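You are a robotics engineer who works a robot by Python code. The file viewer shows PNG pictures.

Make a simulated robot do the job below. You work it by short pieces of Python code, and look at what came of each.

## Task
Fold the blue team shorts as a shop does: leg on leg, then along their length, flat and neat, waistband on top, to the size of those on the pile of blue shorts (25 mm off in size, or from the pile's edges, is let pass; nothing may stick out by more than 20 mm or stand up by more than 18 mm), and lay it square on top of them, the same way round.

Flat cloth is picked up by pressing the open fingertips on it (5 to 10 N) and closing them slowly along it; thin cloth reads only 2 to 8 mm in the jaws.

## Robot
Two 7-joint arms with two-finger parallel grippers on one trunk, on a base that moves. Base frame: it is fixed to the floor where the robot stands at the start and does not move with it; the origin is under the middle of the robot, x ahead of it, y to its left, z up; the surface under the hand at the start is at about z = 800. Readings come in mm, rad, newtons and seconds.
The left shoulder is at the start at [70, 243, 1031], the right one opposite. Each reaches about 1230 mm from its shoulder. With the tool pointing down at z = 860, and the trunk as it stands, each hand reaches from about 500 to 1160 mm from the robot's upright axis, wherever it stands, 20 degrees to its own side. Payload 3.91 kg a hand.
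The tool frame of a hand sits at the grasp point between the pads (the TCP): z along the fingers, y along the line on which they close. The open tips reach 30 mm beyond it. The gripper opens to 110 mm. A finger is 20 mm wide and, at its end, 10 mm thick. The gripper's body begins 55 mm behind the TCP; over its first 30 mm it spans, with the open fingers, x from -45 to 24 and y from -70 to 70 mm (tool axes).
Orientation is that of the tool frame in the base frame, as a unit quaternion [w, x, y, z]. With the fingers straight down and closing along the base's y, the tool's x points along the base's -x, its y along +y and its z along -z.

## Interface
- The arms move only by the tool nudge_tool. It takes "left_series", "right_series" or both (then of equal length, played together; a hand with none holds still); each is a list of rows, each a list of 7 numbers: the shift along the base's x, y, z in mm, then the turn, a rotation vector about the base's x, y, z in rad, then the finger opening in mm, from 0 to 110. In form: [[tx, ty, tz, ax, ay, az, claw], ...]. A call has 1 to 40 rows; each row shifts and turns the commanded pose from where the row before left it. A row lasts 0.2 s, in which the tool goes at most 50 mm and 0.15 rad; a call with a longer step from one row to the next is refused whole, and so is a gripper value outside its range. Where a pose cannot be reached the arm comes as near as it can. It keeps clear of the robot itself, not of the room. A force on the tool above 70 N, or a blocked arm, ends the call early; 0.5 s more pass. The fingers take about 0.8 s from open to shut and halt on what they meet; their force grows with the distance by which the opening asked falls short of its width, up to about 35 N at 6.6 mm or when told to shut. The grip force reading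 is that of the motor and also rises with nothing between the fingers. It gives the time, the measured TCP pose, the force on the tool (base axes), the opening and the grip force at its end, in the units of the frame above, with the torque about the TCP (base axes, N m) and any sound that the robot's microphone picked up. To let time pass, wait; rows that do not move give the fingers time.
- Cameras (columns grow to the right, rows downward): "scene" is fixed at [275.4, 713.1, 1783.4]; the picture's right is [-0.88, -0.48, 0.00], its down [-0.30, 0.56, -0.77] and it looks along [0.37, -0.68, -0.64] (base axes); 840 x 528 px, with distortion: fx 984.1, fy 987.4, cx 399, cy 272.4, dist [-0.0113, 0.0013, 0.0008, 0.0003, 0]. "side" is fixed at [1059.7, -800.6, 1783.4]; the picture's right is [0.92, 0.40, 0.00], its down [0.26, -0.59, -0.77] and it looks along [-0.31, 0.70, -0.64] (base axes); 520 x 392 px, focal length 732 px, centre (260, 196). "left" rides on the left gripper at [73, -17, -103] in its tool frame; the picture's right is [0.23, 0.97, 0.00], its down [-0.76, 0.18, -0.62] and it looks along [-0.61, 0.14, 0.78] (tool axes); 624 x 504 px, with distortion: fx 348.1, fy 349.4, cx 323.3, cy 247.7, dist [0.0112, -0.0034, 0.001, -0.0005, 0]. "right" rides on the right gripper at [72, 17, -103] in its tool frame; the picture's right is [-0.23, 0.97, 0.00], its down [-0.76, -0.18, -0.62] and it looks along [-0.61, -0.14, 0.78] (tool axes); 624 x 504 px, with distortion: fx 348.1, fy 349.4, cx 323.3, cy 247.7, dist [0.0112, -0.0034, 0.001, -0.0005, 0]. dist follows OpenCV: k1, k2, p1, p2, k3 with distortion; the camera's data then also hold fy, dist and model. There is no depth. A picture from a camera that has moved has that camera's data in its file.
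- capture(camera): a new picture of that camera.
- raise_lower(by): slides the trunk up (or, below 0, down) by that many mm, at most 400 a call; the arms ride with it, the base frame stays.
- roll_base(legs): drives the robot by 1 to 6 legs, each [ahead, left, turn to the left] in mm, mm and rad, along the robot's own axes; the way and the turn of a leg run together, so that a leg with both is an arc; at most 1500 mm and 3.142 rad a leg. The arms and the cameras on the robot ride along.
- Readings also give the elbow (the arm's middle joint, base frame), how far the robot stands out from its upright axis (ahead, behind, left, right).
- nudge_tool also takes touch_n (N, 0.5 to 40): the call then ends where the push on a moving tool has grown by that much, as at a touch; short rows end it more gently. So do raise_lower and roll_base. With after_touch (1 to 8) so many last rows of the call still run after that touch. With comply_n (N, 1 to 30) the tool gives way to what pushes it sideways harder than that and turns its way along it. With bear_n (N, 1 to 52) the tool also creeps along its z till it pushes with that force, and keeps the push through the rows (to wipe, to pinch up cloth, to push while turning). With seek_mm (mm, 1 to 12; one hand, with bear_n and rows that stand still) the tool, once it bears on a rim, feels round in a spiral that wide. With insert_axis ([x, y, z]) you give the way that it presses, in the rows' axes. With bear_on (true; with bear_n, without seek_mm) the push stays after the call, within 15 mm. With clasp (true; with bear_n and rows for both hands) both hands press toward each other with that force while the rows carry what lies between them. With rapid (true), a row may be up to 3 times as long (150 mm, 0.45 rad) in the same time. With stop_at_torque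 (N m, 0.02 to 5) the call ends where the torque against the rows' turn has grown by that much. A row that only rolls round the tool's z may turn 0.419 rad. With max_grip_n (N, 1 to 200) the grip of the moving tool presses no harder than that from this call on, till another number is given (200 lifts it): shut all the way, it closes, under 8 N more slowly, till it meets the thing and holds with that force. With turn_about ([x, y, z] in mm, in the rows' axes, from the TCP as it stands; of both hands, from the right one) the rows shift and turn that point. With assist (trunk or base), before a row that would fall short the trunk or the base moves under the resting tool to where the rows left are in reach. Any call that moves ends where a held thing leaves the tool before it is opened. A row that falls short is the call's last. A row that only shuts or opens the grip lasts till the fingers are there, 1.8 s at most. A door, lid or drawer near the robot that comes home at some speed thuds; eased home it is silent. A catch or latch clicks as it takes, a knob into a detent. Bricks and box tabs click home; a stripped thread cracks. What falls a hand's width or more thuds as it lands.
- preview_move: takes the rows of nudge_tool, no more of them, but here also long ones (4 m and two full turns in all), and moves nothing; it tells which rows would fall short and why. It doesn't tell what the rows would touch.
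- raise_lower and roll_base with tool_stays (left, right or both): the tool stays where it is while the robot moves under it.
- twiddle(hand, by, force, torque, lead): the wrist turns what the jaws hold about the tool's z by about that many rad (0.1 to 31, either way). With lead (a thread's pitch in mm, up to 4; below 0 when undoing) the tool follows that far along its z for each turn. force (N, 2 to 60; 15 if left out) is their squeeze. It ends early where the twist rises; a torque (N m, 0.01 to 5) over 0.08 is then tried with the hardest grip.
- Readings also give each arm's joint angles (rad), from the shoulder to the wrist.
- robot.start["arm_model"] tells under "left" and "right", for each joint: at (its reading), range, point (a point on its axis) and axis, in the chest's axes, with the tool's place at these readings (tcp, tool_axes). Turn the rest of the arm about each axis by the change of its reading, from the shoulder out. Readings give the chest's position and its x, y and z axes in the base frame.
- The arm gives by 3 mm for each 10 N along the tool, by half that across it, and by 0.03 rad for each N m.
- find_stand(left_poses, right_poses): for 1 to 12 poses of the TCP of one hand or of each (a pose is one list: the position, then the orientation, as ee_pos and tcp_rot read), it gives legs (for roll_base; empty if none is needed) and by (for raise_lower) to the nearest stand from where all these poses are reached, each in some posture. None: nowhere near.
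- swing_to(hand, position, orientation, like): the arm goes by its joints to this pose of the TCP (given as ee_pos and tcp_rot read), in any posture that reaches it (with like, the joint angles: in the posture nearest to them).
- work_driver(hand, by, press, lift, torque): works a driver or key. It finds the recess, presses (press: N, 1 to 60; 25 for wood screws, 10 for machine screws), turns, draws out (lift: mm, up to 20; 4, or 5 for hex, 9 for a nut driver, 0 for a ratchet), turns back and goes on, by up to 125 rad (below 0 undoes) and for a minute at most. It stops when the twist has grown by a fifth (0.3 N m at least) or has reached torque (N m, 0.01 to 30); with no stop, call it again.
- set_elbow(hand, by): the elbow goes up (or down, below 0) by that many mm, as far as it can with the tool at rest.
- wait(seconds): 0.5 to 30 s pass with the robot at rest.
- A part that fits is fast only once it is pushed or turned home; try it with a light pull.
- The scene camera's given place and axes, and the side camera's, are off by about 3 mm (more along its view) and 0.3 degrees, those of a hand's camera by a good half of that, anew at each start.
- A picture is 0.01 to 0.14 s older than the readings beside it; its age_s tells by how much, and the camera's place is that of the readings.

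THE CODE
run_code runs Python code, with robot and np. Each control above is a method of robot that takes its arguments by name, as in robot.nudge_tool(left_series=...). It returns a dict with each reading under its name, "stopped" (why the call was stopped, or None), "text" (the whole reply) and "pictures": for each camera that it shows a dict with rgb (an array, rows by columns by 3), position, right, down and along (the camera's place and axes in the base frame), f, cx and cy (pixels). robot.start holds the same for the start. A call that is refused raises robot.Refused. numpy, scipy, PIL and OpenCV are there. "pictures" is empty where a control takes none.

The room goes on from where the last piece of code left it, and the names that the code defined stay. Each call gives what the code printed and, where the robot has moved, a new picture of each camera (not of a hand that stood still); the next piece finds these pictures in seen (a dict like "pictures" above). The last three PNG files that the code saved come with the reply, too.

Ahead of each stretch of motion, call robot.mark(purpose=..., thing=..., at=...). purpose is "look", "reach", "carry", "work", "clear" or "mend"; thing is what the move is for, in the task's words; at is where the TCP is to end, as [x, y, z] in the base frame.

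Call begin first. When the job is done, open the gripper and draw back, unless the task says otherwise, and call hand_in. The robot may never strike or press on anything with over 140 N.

Request:
begin()

```text
The code runs in /workdir/runs/start0.
time: 0.0
left_ee_pos: [766.2, 290.5, 1110.5]
left_tcp_rot: [-0.001, 0.0, 1.0, 0.001]
left_force: [0.0, 0.0, 0.0]
left_moment: [0.0, 0.0, 0.0]
left_gripper_width: 110.0
left_gripper_force: 0.0
left_joint angles: [2.154, 0.859, -1.843, 1.709, 1.957, -1.693, 0.822]
left_elbow: [393.0, 629.0, 1231.0]
right_ee_pos: [806.9, -369.4, 1074.9]
right_tcp_rot: [-0.001, 0.0, 1.0, 0.0]
right_force: [0.0, 0.0, 0.0]
right_moment: [0.0, 0.0, 0.0]
right_gripper_width: 110.0
right_gripper_force: 0.1
right_joint angles: [2.058, 0.918, -1.806, 1.609, -1.278, 1.71, -2.464]
right_elbow: [390.0, -650.0, 1190.0]
trunk travel left (down, up): [-476.0, 464.0]
robot x, y, heading: [3.0, 0.7, -0.0]
stands out: [870.0, 270.0, 720.0, 740.0]
chest position: [9.8, -0.4, 1029.8]
chest axes: [[1.0, 0.0, -0.0095], [0.0, 1.0, 0.0004], [0.0095, -0.0004, 1.0]]
at 0 s; pictures: scene, right, left, side
```

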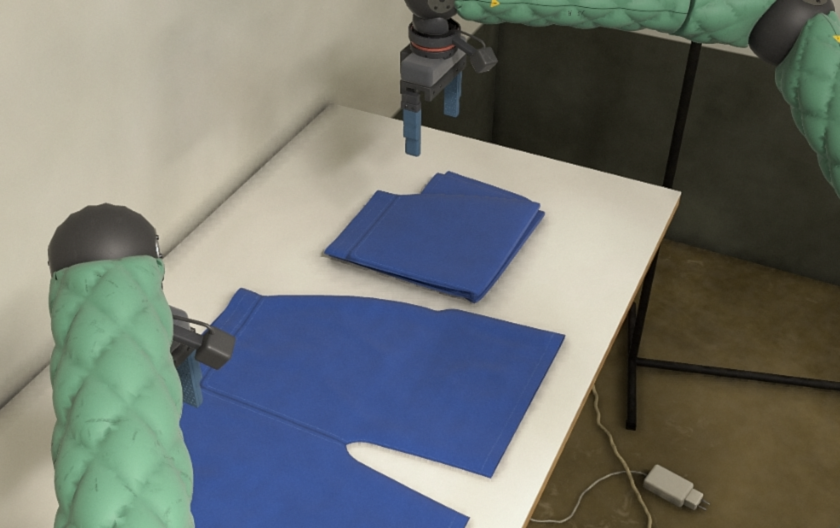

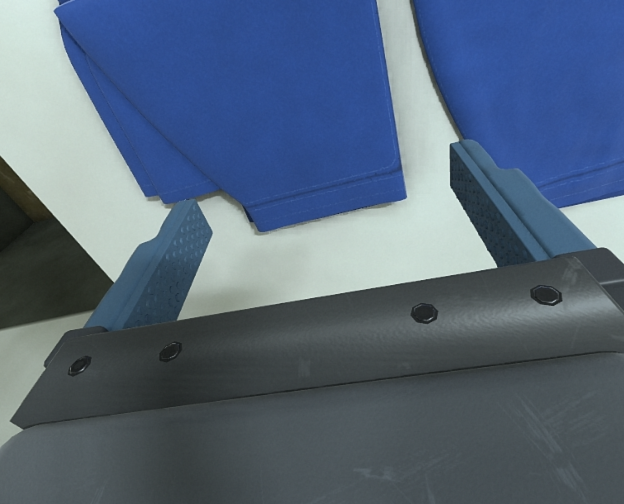

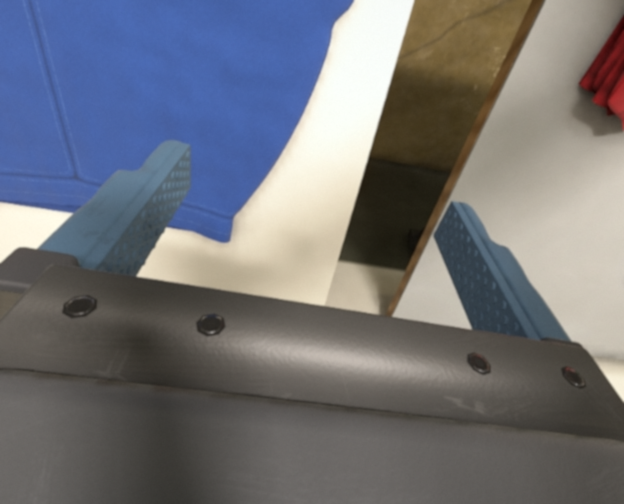

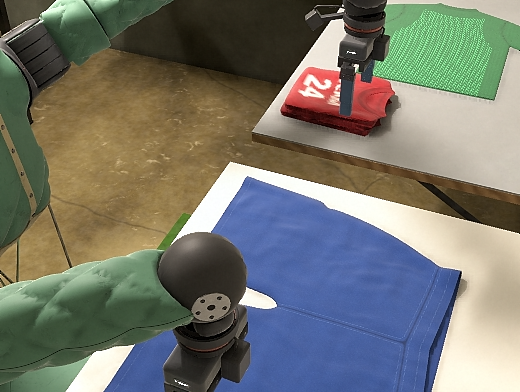

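```python
import cv2, json
from PIL import Image
S=robot.start
print(S.keys())
for k,p in S['pictures'].items():
    print(k,{a:(b if a!='rgb' else b.shape) for a,b in p.items()})
print(S['text'])
print(S['arm_model'])
```

```text
dict_keys(['stopped', 'text', 'time', 'left_ee_pos', 'left_tcp_rot', 'left_force', 'left_moment', 'left_gripper_width', 'left_gripper_force', 'left_joint angles', 'left_elbow', 'right_ee_pos', 'right_tcp_rot', 'right_force', 'right_moment', 'right_gripper_width', 'right_gripper_force', 'right_joint angles', 'right_elbow', 'trunk travel left (down, up)', 'robot x, y, heading', 'stands out', 'chest position', 'chest axes', 'pictures', 'arm_model'])
scene {'position': array([ 275.4,  713.1, 1783.4]), 'right': array([-0.8788, -0.4771,  0.    ]), 'down': array([-0.304 ,  0.5599, -0.7707]), 'along': array([ 0.3677, -0.6774, -0.6371]), 'f': 984.1, 'cx': 399.0, 'cy': 272.4, 'fy': 987.4, 'dist': array([-0.0113,  0.0013,  0.0008,  0.0003,  0.    ]), 'model': 'radial', 'age_s': 0.054, 'rgb': (528, 840, 3)}
right {'position': array([ 734.5, -351.9, 1177.3]), 'right': array([ 0.2276,  0.9738, -0.0015]), 'down': array([ 0.7623, -0.1773,  0.6224]), 'along': array([ 0.6057, -0.1428, -0.7827]), 'f': 348.1, 'cx': 323.3, 'cy': 247.7, 'fy': 349.4, 'dist': array([ 0.0112, -0.0034,  0.001 , -0.0005,  0.    ]), 'model': 'radial', 'age_s': 0.055, 'rgb': (504, 624, 3)}
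left {'position': array([ 694.7,  272.3, 1214.6]), 'right': array([-2.266e-01,  9.740e-01,  2.000e-04]), 'down': array([0.7623, 0.1772, 0.6224]), 'along': array([ 0.6062,  0.1411, -0.7827]), 'f': 348.1, 'cx': 323.3, 'cy': 247.7, 'fy': 349.4, 'dist': array([ 0.0112, -0.0034,  0.001 , -0.0005,  0.    ]), 'model': 'radial', 'age_s': 0.027, 'rgb': (504, 624, 3)}
side {'position': array([1059.7, -800.6, 1783.4]), 'right': array([0.9156, 0.4021, 0.    ]), 'down': array([ 0.2589, -0.5894, -0.7652]), 'along': array([-0.3077,  0.7006, -0.6438]), 'f': 731.5, 'cx': 260.0, 'cy': 196.0, 'age_s': 0.064, 'rgb': (392, 520, 3)}
time: 0.0
left_ee_pos: [766.2, 290.5, 1110.5]
left_tcp_rot: [-0.001, 0.0, 1.0, 0.001]
left_force: [0.0, 0.0, 0.0]
left_moment: [0.0, 0.0, 0.0]
left_gripper_width: 110.0
left_gripper_force: 0.0
left_joint angles: [2.154, 0.859, -1.843, 1.709, 1.957, -1.693, 0.822]
left_elbow: [393.0, 629.0, 1231.0]
right_ee_pos: [806.9, -369.4, 1074.9]
right_tcp_rot: [-0.001, 0.0, 1.0, 0.0]
right_force: [0.0, 0.0, 0.0]
right_moment: [0.0, 0.0, 0.0]
right_gripper_width: 110.0
right_gripper_force: 0.1
right_joint angles: [2.058, 0.918, -1.806, 1.609, -1.278, 1.71, -2.464]
right_elbow: [390.0, -650.0, 1190.0]
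trunk travel left (down, up): [-476.0, 464.0]
robot x, y, heading: [3.0, 0.7, -0.0]
stands out: [870.0, 270.0, 720.0, 740.0]
chest position: [9.8, -0.4, 1029.8]
chest axes: [[1.0, 0.0, -0.0095], [0.0, 1.0, 0.0004], [0.0095, -0.0004, 1.0]]
{'left': {'at': [2.15339, 0.85923, -1.84307, 1.70798, 1.95721, -1.6921, 0.82118], 'range': [[-1.15192, 2.96706], [-0.40143, 2.56563], [-2.56563, 2.56563], [0.03491, 2.51327], [-2.86234, 2.86234], [-2.00713, 2.00713], [-3.00197, 3.00197]], 'point': [[60.2, 156.2, 1.3], [60.2, 242.9, 1.2], [148.1, 365.8, 60.3], [381.3, 629.2, 205.0], [512.8, 537.8, 240.5], [741.6, 291.2, 285.5], [742.6, 291.2, 230.5]], 'axis': [[0.0, -1.0, 0.0004], [-0.558, 0.0003, 0.8298], [-0.5419, -0.7575, -0.3641], [0.3684, 0.1753, -0.913], [-0.6742, 0.7265, -0.1326], [-0.7317, -0.6815, -0.0133], [-0.0177, -0.0006, 0.9998]], 'slides': [False, False, False, False, False, False, False], 'tcp': [745.0, 291.3, 95.5], 'tool_axes': [[-0.9998, -0.0002, -0.0177], [-0.0002, 1.0, 0.0005], [0.0177, 0.0006, -0.9998]]}, 'right': {'at': [2.05844, 0.91804, -1.80607, 1.60937, -1.2781, 1.71042, -2.46458], 'range': [[-1.15192, 2.96706], [-0.40143, 2.56563], [-2.56563, 2.56563], [0.03491, 2.51327], [-2.86234, 2.86234], [-2.00713, 2.00713], [-3.00197, 3.00197]], 'point': [[60.2, -155.5, 1.4], [60.2, -242.1, 1.4], [146.8, -371.0, 48.5], [378.3, -649.7, 164.3], [522.0, -579.2, 199.5], [783.1, -368.4, 251.1], [784.1, -368.5, 196.2]], 'axis': [[0.0, -1.0, 0.0004], [0.4769, -0.0003, -0.879], [0.5339, -0.7943, 0.29], [-0.301, 0.1419, 0.943], [0.769, 0.6209, 0.152], [-0.6267, 0.7791, -0.0114], [0.0173, -0.0008, -0.9999]], 'slides': [False, False, False, False, False, False, False], 'tcp': [786.4, -368.6, 61.2], 'tool_axes': [[-0.9999, -0.0005, -0.0173], [-0.0005, 1.0, -0.0008], [0.0173, -0.0008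, -0.9999]]}}
at 0 s; pictures: none, as the robot has not moved
```

```python
def proj(p,P):
    P=np.asarray(P,float); d=P-p['position']
    x=d@p['right']; y=d@p['down']; z=d@p['along']
    x=x/z; y=y/z
    if 'dist' in p:
        k1,k2,p1,p2,k3=p['dist']; r2=x*x+y*y
        c=1+k1*r2+k2*r2**2+k3*r2**3
        x,y=x*c+2*p1*x*y+p2*(r2+2*x*x), y*c+p1*(r2+2*y*y)+2*p2*x*y
    u=p['f']*x+p['cx']; v=p.get('fy',p['f'])*y+p['cy']
    u=np.where(z>0,u,-1e4)
    return np.stack([u,v],-1)
def ray(p,u,v):
    x=(u-p['cx'])/p['f']; y=(v-p['cy'])/p.get('fy',p['f'])
    if 'dist' in p:
        K=np.array([[p['f'],0,p['cx']],[0,p['fy'],p['cy']],[0,0,1]])
        x,y=cv2.undistortPoints(np.array([[[u,v]]],float),K,np.array(p['dist'],float))[0,0]
    return x*p['right']+y*p['down']+p['along']
def bp(p,u,v,z=800):
    d=ray(p,u,v); return p['position']+d*(z-p['position'][2])/d[2]
def tri(*obs):
    A=np.zeros((3,3));b=np.zeros(3)
    for p,u,v in obs:
        d=ray(p,u,v);d=d/np.linalg.norm(d);M=np.eye(3)-np.outer(d,d);A+=M;b+=M@p['position']
    X=np.linalg.solve(A,b)
    return X,[np.round(proj(p,X)-[u,v],1) for p,u,v in obs]
def ortho(p,z=800,xr=(300,1100),yr=(-700,500),s=1.0,grid=50):
    xs=np.arange(xr[1],xr[0],-1/s); ys=np.arange(yr[1],yr[0],-1/s)
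    X,Y=np.meshgrid(xs,ys,indexing='ij')
    uv=proj(p,np.stack([X,Y,np.full_like(X,z)],-1)).astype(np.float32)
    im=cv2.remap(np.ascontiguousarray(p['rgb']),uv[...,0],uv[...,1],cv2.INTER_CUBIC)
    if grid:
        ov=im.copy()
        for x in range(int(np.ceil(xr[0]/grid))*grid,xr[1]+1,grid):
            r=int(round((xr[1]-x)*s)); cv2.line(ov,(0,r),(im.shape[1],r),(255,255,0),1)
        for y in range(int(np.ceil(yr[0]/grid))*grid,yr[1]+1,grid):
            c=int(round((yr[1]-y)*s)); cv2.line(ov,(c,0),(c,im.shape[0]),(255,255,0),1)
        im=cv2.addWeighted(im,.75,ov,.25,0)
        for x in range(int(np.ceil(xr[0]/grid))*grid,xr[1]+1,grid):
            r=int(round((xr[1]-x)*s)); cv2.putText(im,str(x),(2,r-2),0,.4,(255,0,0),1)
        for y in range(int(np.ceil(yr[0]/grid))*grid,yr[1]+1,grid):
            c=int(round((yr[1]-y)*s)); cv2.putText(im,str(y),(c+2,12),0,.4,(255,0,0),1)
    return im
def save(im,n): Image.fromarray(im).save(n)
P0=S['pictures']
save(ortho(P0['scene']),'o_scene.png'); save(ortho(P0['side']),'o_side.png')
a=ortho(P0['left']);b=ortho(P0['right'])
a[:,560:]=b[:,560:]
save(a,'o_hands.png')
```

```text
at 0 s; pictures: o_scene.png, o_side.png, o_hands.png
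```

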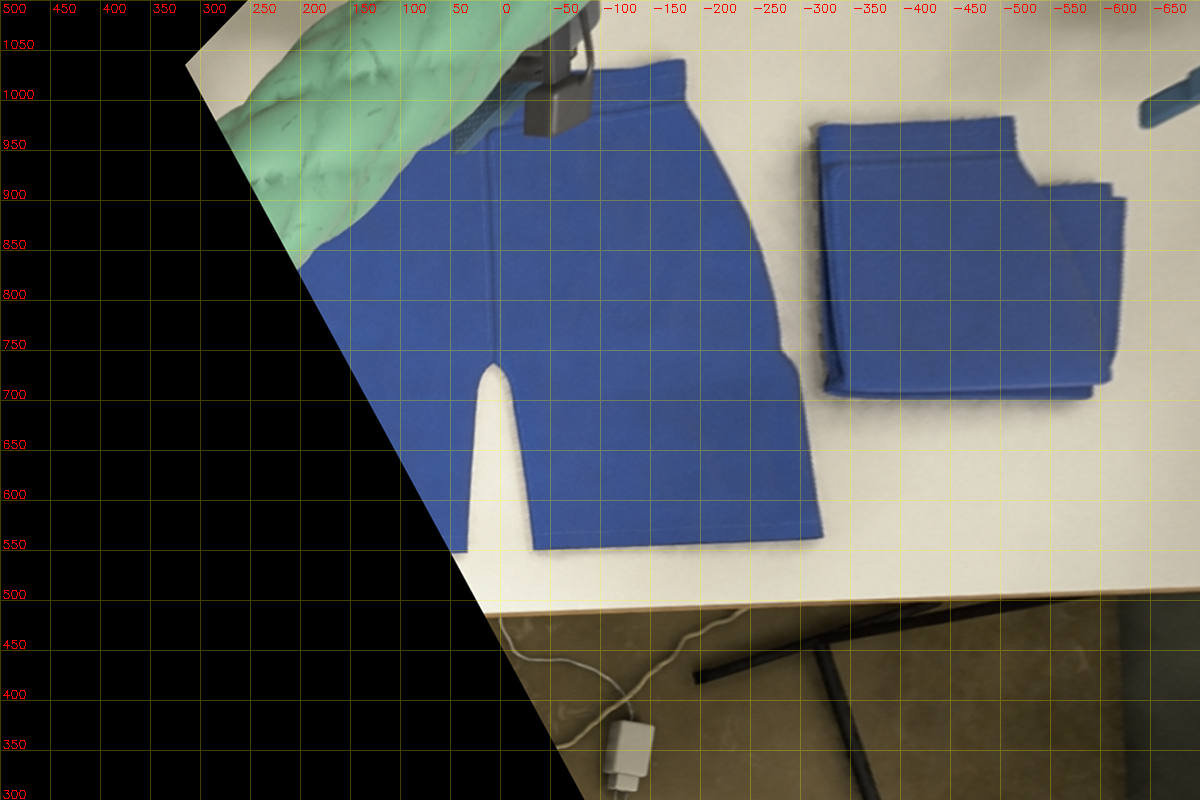

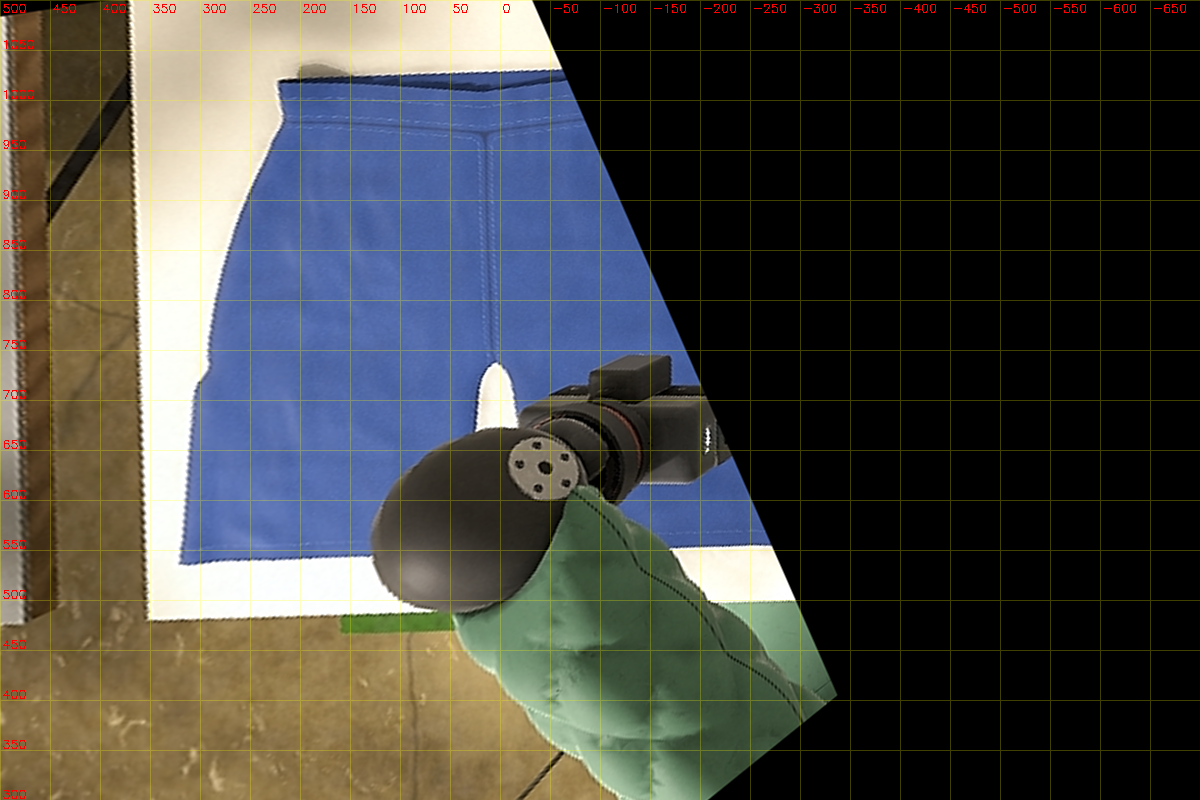

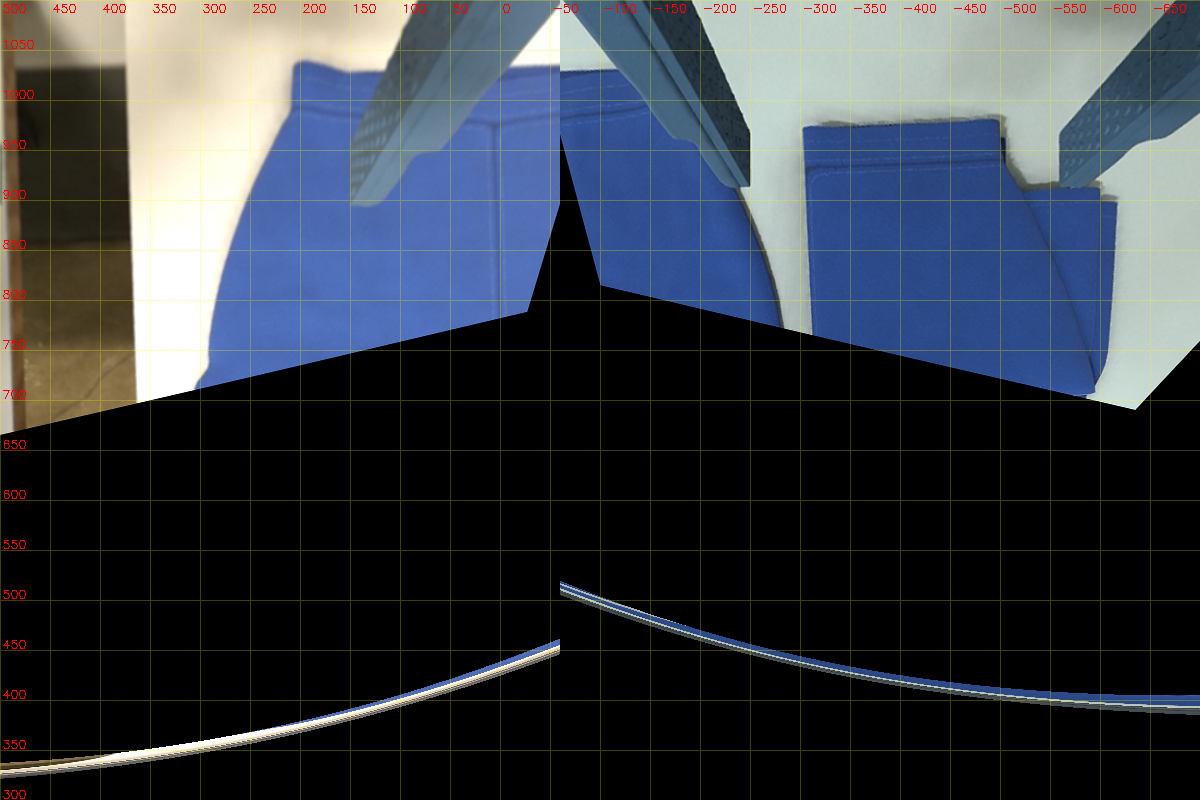

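```python
def crop(p,box,s=4,n=None,gain=1.0):
    im=p['rgb'][box[1]:box[3],box[0]:box[2]]
    im=cv2.resize(im,None,fx=s,fy=s,interpolation=cv2.INTER_CUBIC)
    im=np.clip(im.astype(float)*gain,0,255).astype(np.uint8)
    if n: save(im,n)
    return im
crop(P0['scene'],(310,160,560,320),5,'c1.png',1.4)
crop(P0['right'],(40,0,420,250),3,'c2.png',1.4)
crop(P0['side'],(200,160,500,392),4,'c3.png',1.1)
```

```text
at 0 s; pictures: c1.png, c2.png, c3.png
```

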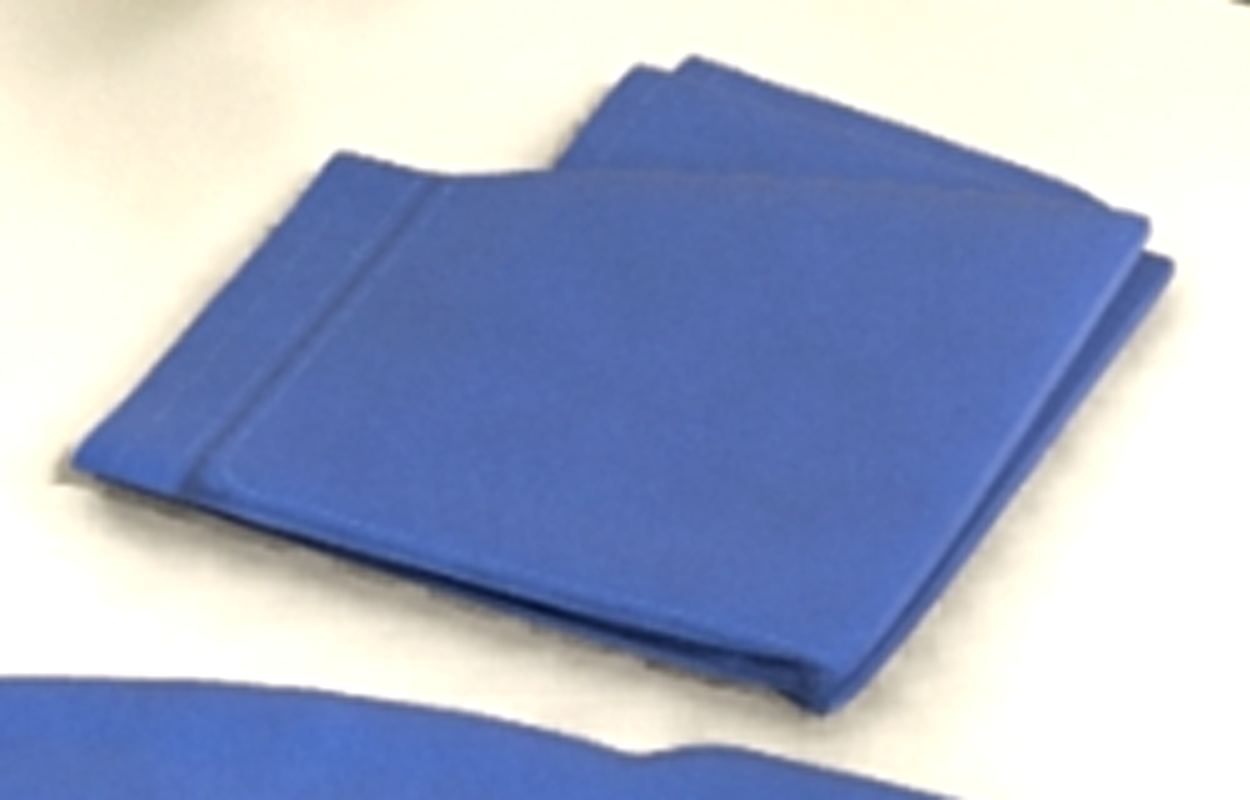

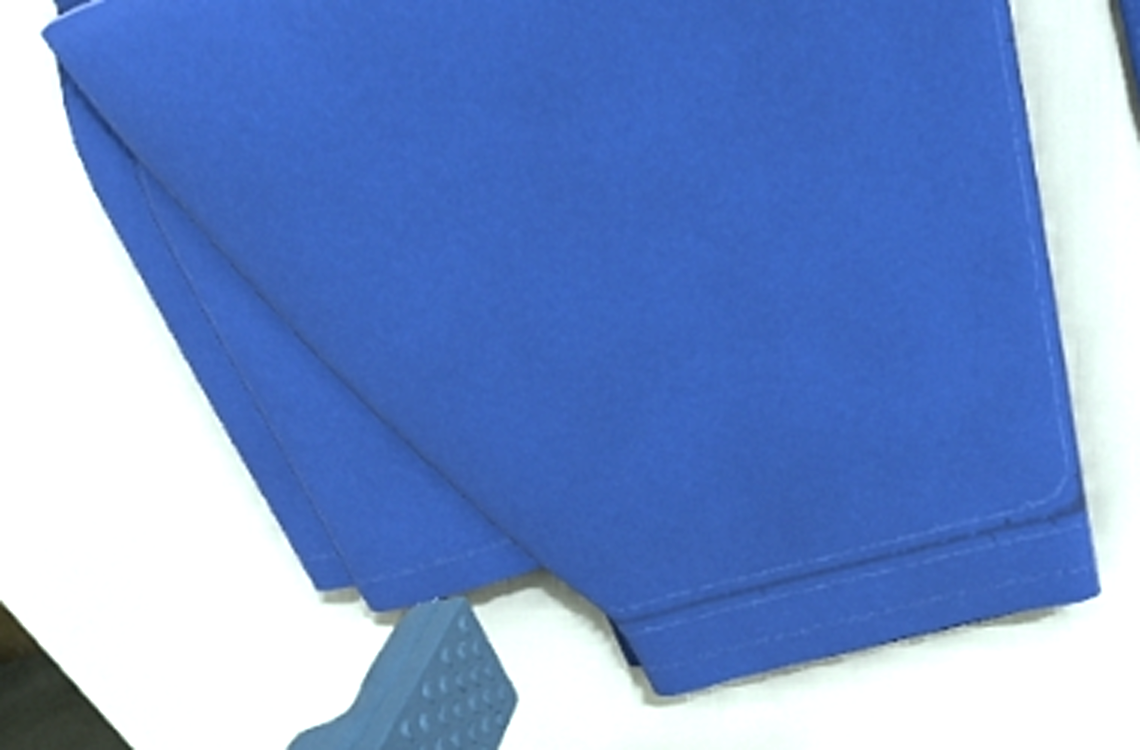

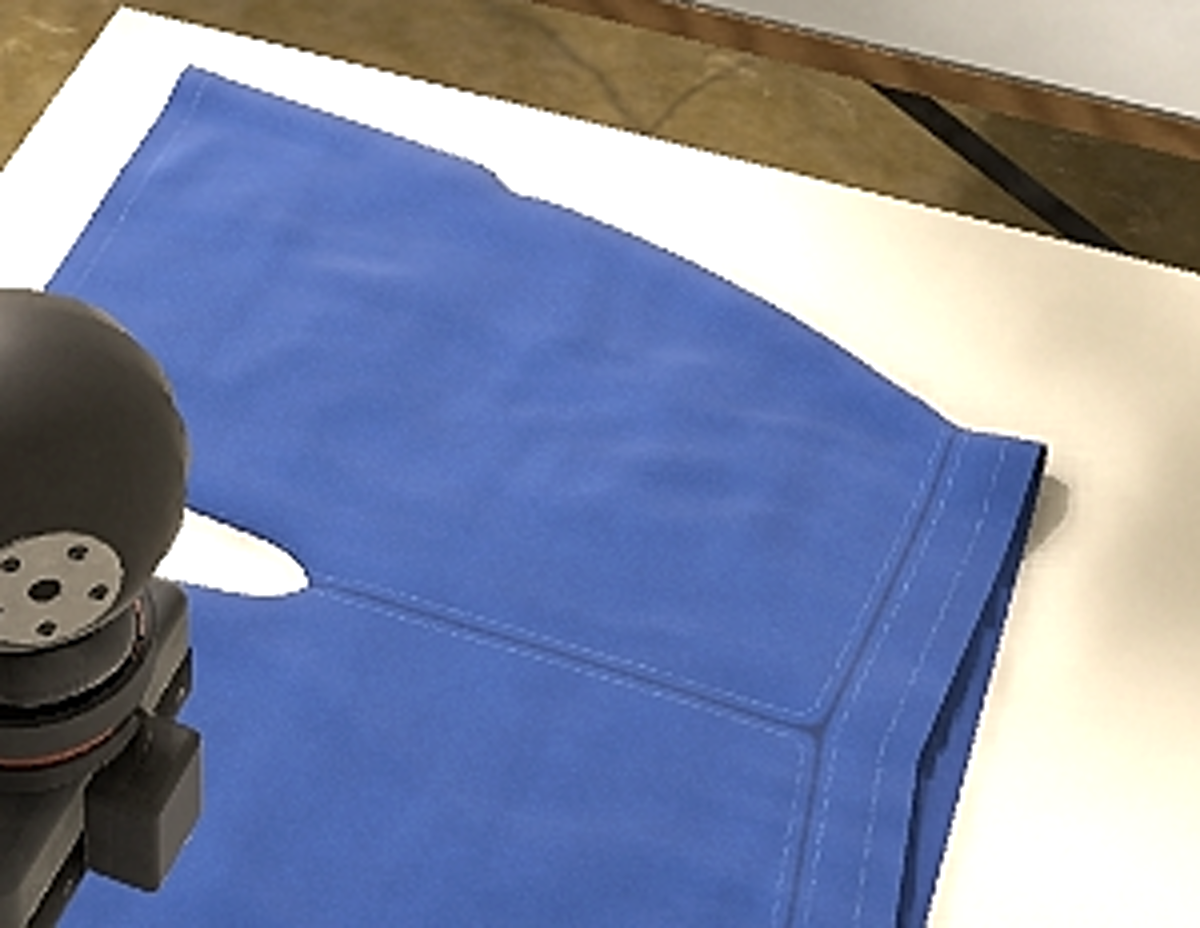

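```python
def uc(box,s,u,v): return (box[0]+(u+.5)/s-.5, box[1]+(v+.5)/s-.5)
sc=lambda u,v:(P0['scene'],*uc((310,160),5,u,v))
rc=lambda u,v:(P0['right'],*uc((40,0),3,u,v))
for n,a,b in [('A',(72,462),(1099,595)),('B',(338,153),(662,695)),('C',(638,66),(375,612)),('D',(693,57),(317,589)),('E',(1148,218),(42,33))]:
    X,e=tri(sc(*a),rc(*b)); print(n,X.round(1),e)
for z in (800,810,820):
    print(z,'F',bp(*sc(1172,260),z).round(), 'Gb',bp(*sc(828,712),z).round(),'Gt',bp(*sc(835,670),z).round())
sd=lambda u,v:(P0['side'],*uc((200,160),4,u,v))
print('crotch',tri(sd(311,582),(P0['scene'],346.5,444)))
print('left waist corner',tri(sd(1046,445),(P0['left'],229,242)))
print('left waist seam',tri(sd(820,733),(P0['left'],76,179)))
save(ortho(P0['scene'],815,(650,1050),(-680,-250),2.5),'o1.png')
save(ortho(P0['right'],815,(650,1050),(-680,-250),2.5),'o2.png')
crop(P0['left'],(0,0,400,300),3,'c3.png',1.1)
```

```text
A [ 963.4 -304.6  814.8] [array([-0.1, -0.2]), array([-0. , -0.3])]
B [ 970.2 -489.9  817. ] [array([0.4, 0.3]), array([0.1, 0.6])]
C [ 905.3 -588.4  815.9] [array([ 0.1, -0. ]), array([0. , 0.1])]
D [ 892.7 -607.9  812.1] [array([0.4, 0.1]), array([0.3, 0.4])]
E [ 709.9 -579.5  822.9] [array([ 0., -0.]), array([-0.,  0.])]
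800 F [ 704. -592.  800.] Gb [ 708. -326.  800.] Gt [ 715. -345.  800.]
810 F [ 700. -578.  810.] Gb [ 704. -315.  810.] Gt [ 710. -334.  810.]
820 F [ 695. -565.  820.] Gb [ 699. -305.  820.] Gt [ 706. -323.  820.]
crotch (array([737.84473776,   6.12762631, 799.98218439]), [array([-0.6,  0.1]), array([-0.8, -0.1])])
left waist corner (array([1021.80946529,  208.20408791,  815.4693461 ]), [array([ 1.1, -0.6]), array([-0.6, -1.5])])
left waist seam (array([969.91894796,  10.3210961 , 807.82210358]), [array([ 1.1, -0.2]), array([-0.8, -1.5])])
at 0 s; pictures: o1.png, o2.png, c3.png
```

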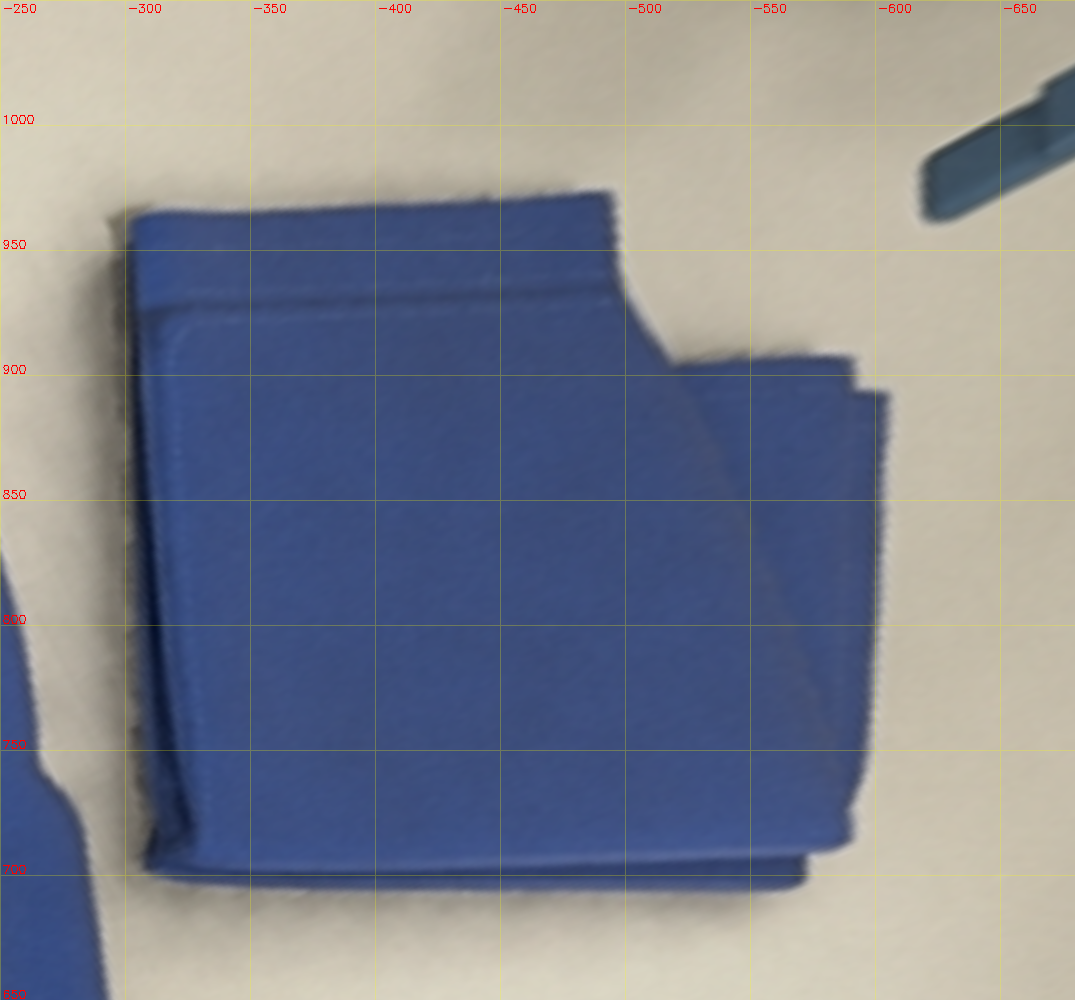

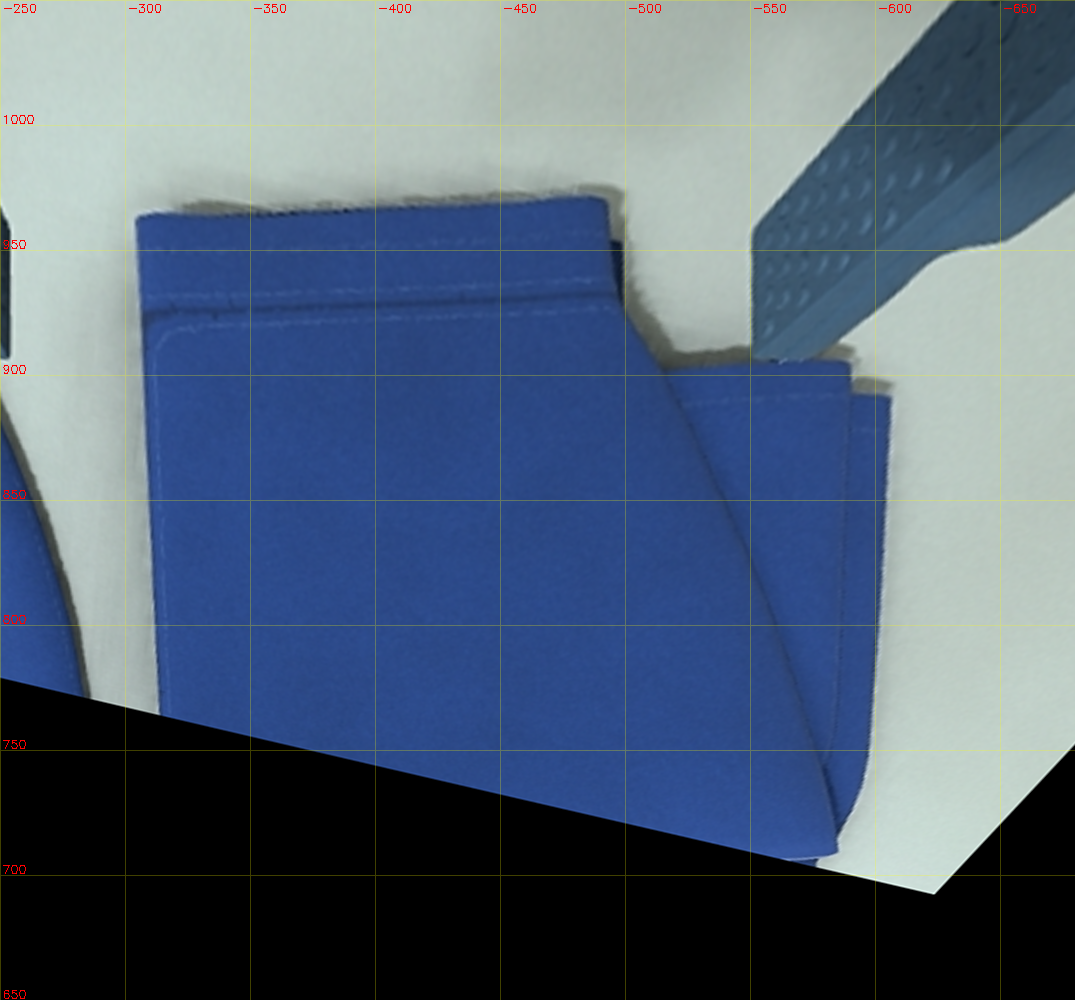

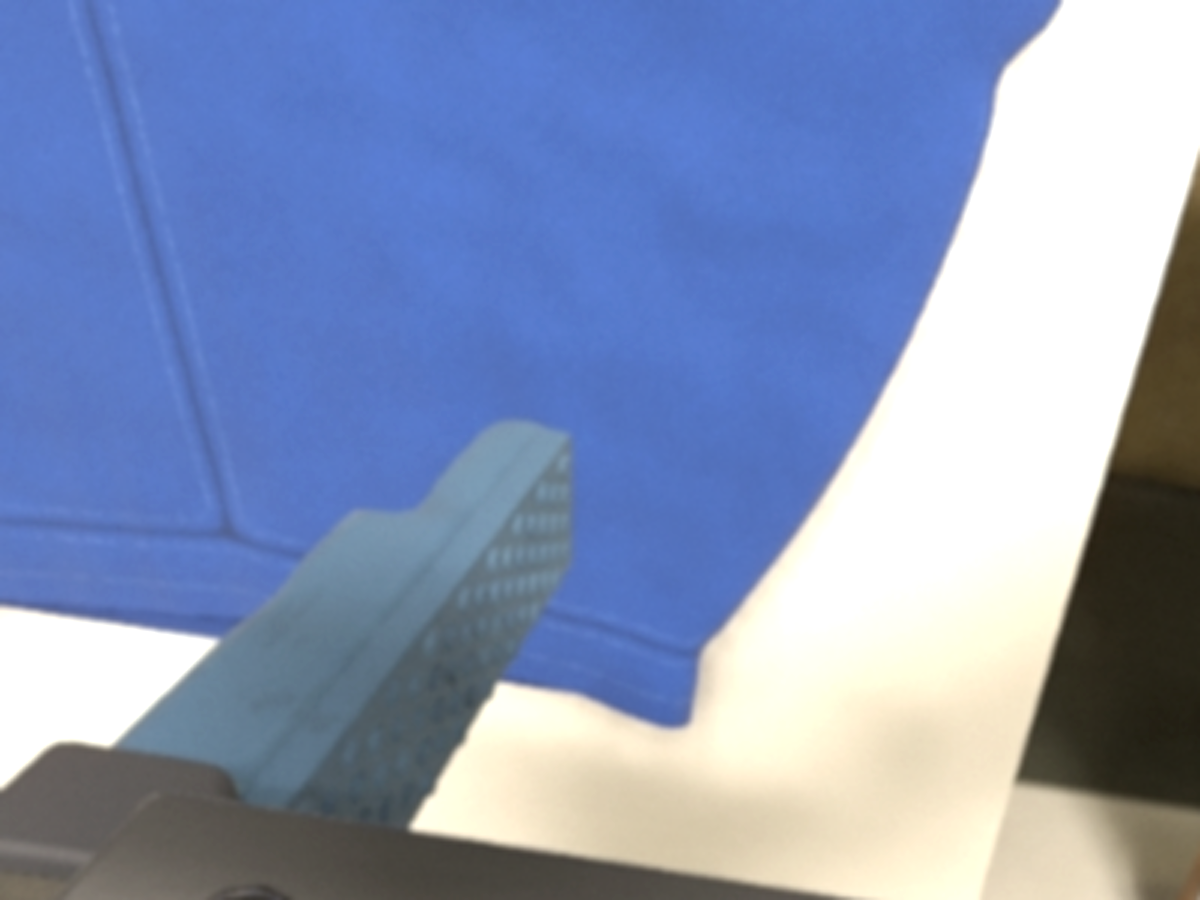

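```python
from scipy.spatial.transform import Rotation as Rot
def bluemask(im):
    f=im.astype(float); r,g,b=f[...,0],f[...,1],f[...,2]
    return (b>r*1.45+5)&(b>g*1.35)
def edges(p,z,xs,yr=(-345,345),s=2):
    im=ortho(p,z,(500,1080),yr,s,0); m=bluemask(im); out={}
    for x in xs:
        row=m[int(round((1080-x)*s))].astype(int); d=np.diff(row)
        out[x]=[round(yr[1]-(i+.5)/s) for i in np.nonzero(d)[0]]
    return out
xs=[545,565,580,600,650,700,750,800,850,900,950,970,990,1010]
for c in ('side','scene','left'):
    print(c,edges(P0[c],803,xs))
def seg(a,b,n): return [list(np.array(b)-np.array(a))]
Lp=np.array(S['left_ee_pos']);Rp=np.array(S['right_ee_pos'])
def arcpts(x,r,y0,n=8):
    return [np.array([x,y0+r*np.cos(t),832+r*.95*np.sin(t)]) for t in np.linspace(0,np.pi,n+1)]
def rows_from(p,pts):
    out=[]
    for q in pts:
        out.append([*map(float,q-p),0,0,0,40]); p=q
    return out
near=[np.array([580,290,900.])]+arcpts(580,278,1); far=[np.array([985,190,900.])]+arcpts(985,160,12)
print('a',robot.preview_move(left_series=rows_from(Lp,near),right_series=rows_from(Rp,far))['text'])
print('b',robot.preview_move(left_series=rows_from(Lp,far),right_series=rows_from(Rp,near))['text'])
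```

```text
side {545: [315, 179, 178, 176, 173, 170], 565: [313, 128, -162, -270], 580: [312, 126, -139, -263], 600: [310, 116, -123, -255], 650: [307, 69], 700: [300, 21, -18, -38], 750: [288, -189], 800: [280, -167], 850: [267, -145], 900: [250, -123], 950: [227, -101], 970: [217, -92], 990: [214, -83], 1010: [217, -74]}
scene {545: [], 565: [62, 36, -30, -317], 580: [71, 35, -28, -315], 600: [81, 34, -26, -311], 650: [109, 31, -19, -304], 700: [136, 27, -11, -297], 750: [163, -276, -322], 800: [190, -269, -320], 850: [185, -255, -318], 900: [121, -233, -316], 950: [79, 49, 31, -207, -315], 970: [11, -21, -69, -196, -317], 990: [-15, -22, -89, -184], 1010: [-91, -181]}
left {545: [-234, -258], 565: [-272, -299], 580: [-300, -322, -323, -329], 600: [-337], 650: [], 700: [], 750: [291, 135], 800: [283, -29], 850: [270, -44], 900: [252, 152, 118, -59], 950: [229, 151, 61, -74], 970: [218, 144, 44, -80], 990: [209, 135, 30, -86], 1010: [208, 126, 13, -92]}
a every row is in reach
b every row is in reach
at 0 s; pictures: scene, side
```

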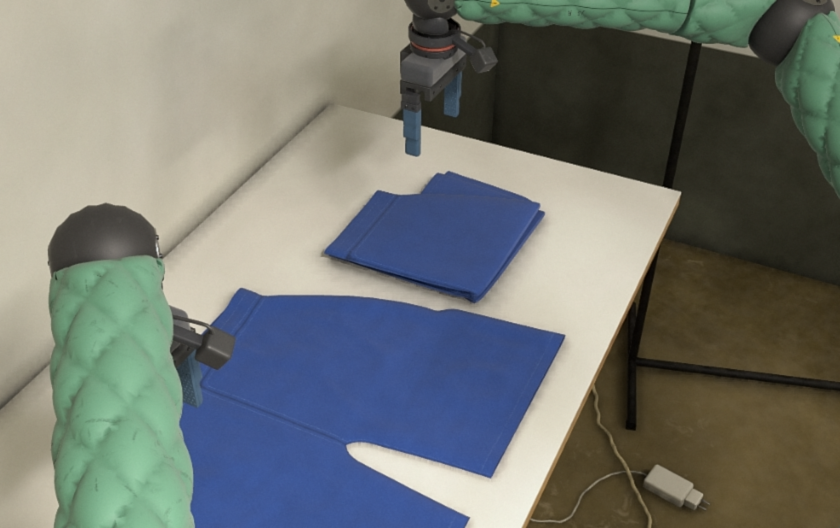

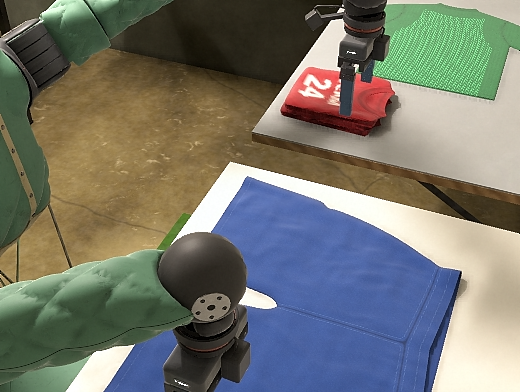

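```python
R0=Rot.from_quat([0,1,0,0])  # x,y,z,w : fingers down, closing along y
def q2R(q): return Rot.from_quat([q[1],q[2],q[3],q[0]])
def ori(yaw=0,rx=0,ry=0): return Rot.from_rotvec([rx,ry,0])*Rot.from_rotvec([0,0,yaw])*R0
def tcp_from_tip(tip,R): return np.array(tip,float)-30*R.apply([0,0,1])
last=S
def pose(h,r=None):
    r=r or last
    return np.array(r[h+'_ee_pos'],float),q2R(r[h+'_tcp_rot'])
def longrows(h,wps,start=None):
    p,R=start or pose(h); out=[]
    for q,Q,c in wps:
        q=np.array(q,float); out.append([*map(float,q-p),*map(float,(Q*R.inv()).as_rotvec()),float(c)]); p,R=q,Q
    return out
def arcw(x,r,y0,tilt,n=8):
    o=[]
    for t in np.linspace(0,np.pi,n+1):
        R=ori(0,tilt*t/np.pi)
        o.append((tcp_from_tip([x,y0+r*np.cos(t),803+r*.95*np.sin(t)],R),R,0))
    return o
for tilt in (0,.4,.7):
    near=[([580,290,900.],ori(),40)]+arcw(580,278,1,tilt); far=[([985,190,900.],ori(),40)]+arcw(985,160,12,tilt)
    print(tilt,'a',robot.preview_move(left_series=longrows('left',near),right_series=longrows('right',far))['text'])
    print(tilt,'b',robot.preview_move(left_series=longrows('left',far),right_series=longrows('right',near))['text'])
print('collide test',robot.preview_move(left_series=longrows('left',[([800,0,900],ori(),40)]),right_series=longrows('right',[([800,-20,900],ori(),40)]))['text'])
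for yl,yr_ in ((-1,1),(1,-1),(1,1),(-1,-1)):
  def second(y,yaw):
    o=[([760,y,900],ori(yaw),50),([760,y,832],ori(yaw),50),([760,y,1130],ori(yaw),0),([950,y-315,1130],ori(yaw),0)]
    for tip,t in (([900,y-315,1020],.3),([800,y-315,900],.6),([720,y-315,835],.95)):
        R=ori(yaw,0,-t); o.append((tcp_from_tip(tip,R),R,0))
    return o
  print(yl,yr_,robot.preview_move(left_series=longrows('left',second(-15,yl*np.pi/2)),right_series=longrows('right',second(-255,yr_*np.pi/2)))['text'])
```

```text
0 a every row is in reach
0 b every row is in reach
0.4 a every row is in reach
0.4 b every row is in reach
0.7 a left hand would fall short: row 10 (row 10: the arm would meet the other arm; short by 23.0 mm and 0.017 rad; another posture of the arm reaches the last pose; with assist the robot looks for a place from which the rows are in reach)
0.7 b left hand would fall short: row 10 (row 10: joint 2 at its end (1 is at the shoulder); short by 58.0 mm and 0.07 rad; no clear posture reaches the last pose from here; it does with the base 71.0 mm ahead and -71.0 to the left; it does with the tool turned by [-0.367, -0.279, -0.244] rad about the base axes; with assist the robot looks for a place from which the rows are in reach)
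collide test left hand would fall short: row 1 (row 1: the arm would meet the other arm; short by 37.0 mm and 0.0 rad; another posture of the arm reaches the last pose; with assist the robot looks for a place from which the rows are in reach)
right hand would fall short: row 1 (row 1: the arm would meet the other arm; short by 37.0 mm and 0.0 rad; another posture of the arm reaches the last pose; with assist the robot looks for a place from which the rows are in reach)
-1 1 left hand would fall short: row 4, 5, 6, 7 (row 4: joint 2 at its end (1 is at the shoulder); short by 54.0 mm and 0.0 rad; another posture of the arm reaches the last pose; with assist the robot looks for a place from which the rows are in reach)
right hand would fall short: row 1, 2, 3, 4, 5, 6, 7 (row 1: joint 7 at its end (1 is at the shoulder); short by 120.0 mm and 0.873 rad; another posture of the arm reaches the last pose; with assist the robot looks for a place from which the rows are in reach)
1 -1 left hand would fall short: row 4, 5 (row 4: joint 2 at its end (1 is at the shoulder); short by 55.0 mm and 0.0 rad; another posture of the arm reaches the last pose; with assist the robot looks for a place from which the rows are in reach)
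1 1 left hand would fall short: row 4, 5, 6, 7 (row 4: joint 2 at its end (1 is at the shoulder); short by 55.0 mm and 0.0 rad; another posture of the arm reaches the last pose; with assist the robot looks for a place from which the rows are in reach)
right hand would fall short: row 1, 2, 3, 4, 5, 6, 7 (row 1: joint 7 at its end (1 is at the shoulder); short by 120.0 mm and 0.873 rad; another posture of the arm reaches the last pose; with assist the robot looks for a place from which the rows are in reach)
-1 -1 left hand would fall short: row 4, 5 (row 4: joint 2 at its end (1 is at the shoulder); short by 54.0 mm and 0.0 rad; another posture of the arm reaches the last pose; with assist the robot looks for a place from which the rows are in reach)
at 0 s; pictures: scene, side
```

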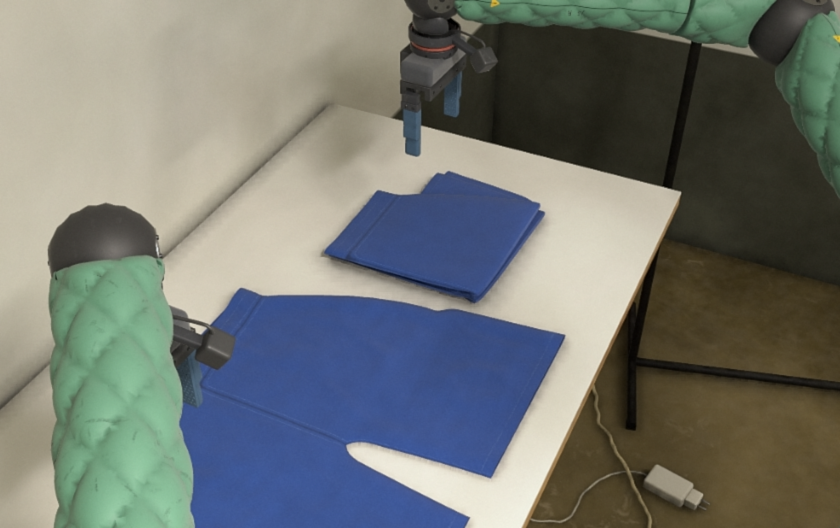

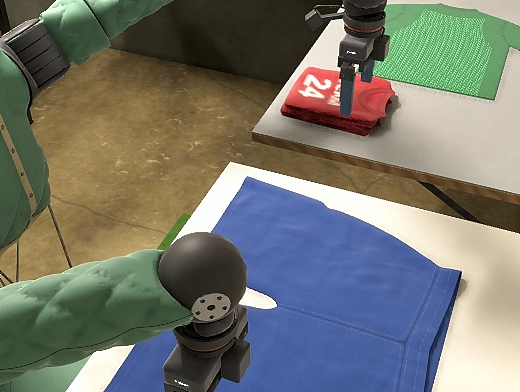

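```python
from scipy.spatial.transform import Slerp
from scipy.interpolate import PchipInterpolator
def show(r):
    for h in ('left','right'):
        print(h,r[h+'_ee_pos'],np.round((q2R(r[h+'_tcp_rot'])*R0.inv()).as_rotvec(),3),'F',r[h+'_force'],'w',r[h+'_gripper_width'],'g',r[h+'_gripper_force'])
    print('t',r['time'],'stopped',r['stopped'],'base',r['robot x, y, heading'],'chest',r['chest position'])
def curve(h,wps,n,c0=None,ease=True,ts=None):
    """smooth path from the present pose through waypoints (pos,R,claw), n rows"""
    p,R=pose(h); c0=last[h+'_gripper_width'] if c0 is None else c0
    P=np.array([p]+[np.array(w[0],float) for w in wps]); C=np.array([c0]+[w[2] for w in wps],float)
    Rs=Rot.concatenate([R]+[w[1] for w in wps])
    if ts is None:
        d=np.maximum(np.linalg.norm(np.diff(P,axis=0),axis=1),1e-3); ts=np.r_[0,np.cumsum(d)]/d.sum()
    u=np.linspace(0,1,n+1)[1:]
    if ease: u=0.45*u+0.55*(u*u*(3-2*u))
    u=np.clip(u,0,1)
    f=PchipInterpolator(ts,P) ; sl=Slerp(ts,Rs)
    return [(f(t),sl(t),float(np.clip(np.interp(t,ts,C),0,110))) for t in u]
def chk(rows):
    a=np.array(rows); return round(np.linalg.norm(a[:,:3],axis=1).max(),1),round(np.linalg.norm(a[:,3:6],axis=1).max(),3)
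def go(L=None,Rr=None,preview=True,**kw):
    global last
    a={}
    if L is not None: a['left_series']=longrows('left',L)
    if Rr is not None: a['right_series']=longrows('right',Rr)
    print({k:chk(v) for k,v in a.items()})
    if preview:
        t=robot.preview_move(**a)['text']
        if 'every row is in reach' not in t:
            print('NOT MOVED:',t); return None
    last=robot.nudge_tool(**a,**kw); show(last); return last
YAW=0.027
robot.mark(purpose='reach',thing='blue team shorts, left outer edge at hem and waistband',at=[570,288,865])
L=curve('left',[([610,289,960],ori(YAW),55),([570,288,865],ori(YAW),42)],19)
Rr=curve('right',[([950,90,960],ori(YAW),55),([980,186,870],ori(YAW),42)],19)
r=go(L,Rr)
```

```text
{'left_series': (np.float64(21.1), np.float64(0.003)), 'right_series': (np.float64(41.4), np.float64(0.002))}
left [568.7, 288.0, 866.0] [-0.004  0.002  0.028] F [0.1, -0.1, 0.0] w 41.0 g 0.0
right [979.9, 187.8, 869.9] [-0.006  0.     0.026] F [0.0, 0.1, 0.1] w 42.0 g 0.0
t 5.2 stopped None base [3.0, 0.7, -0.0] chest [10.4, 4.5, 1029.4]
at 5 s; pictures: scene, right, left, side
```

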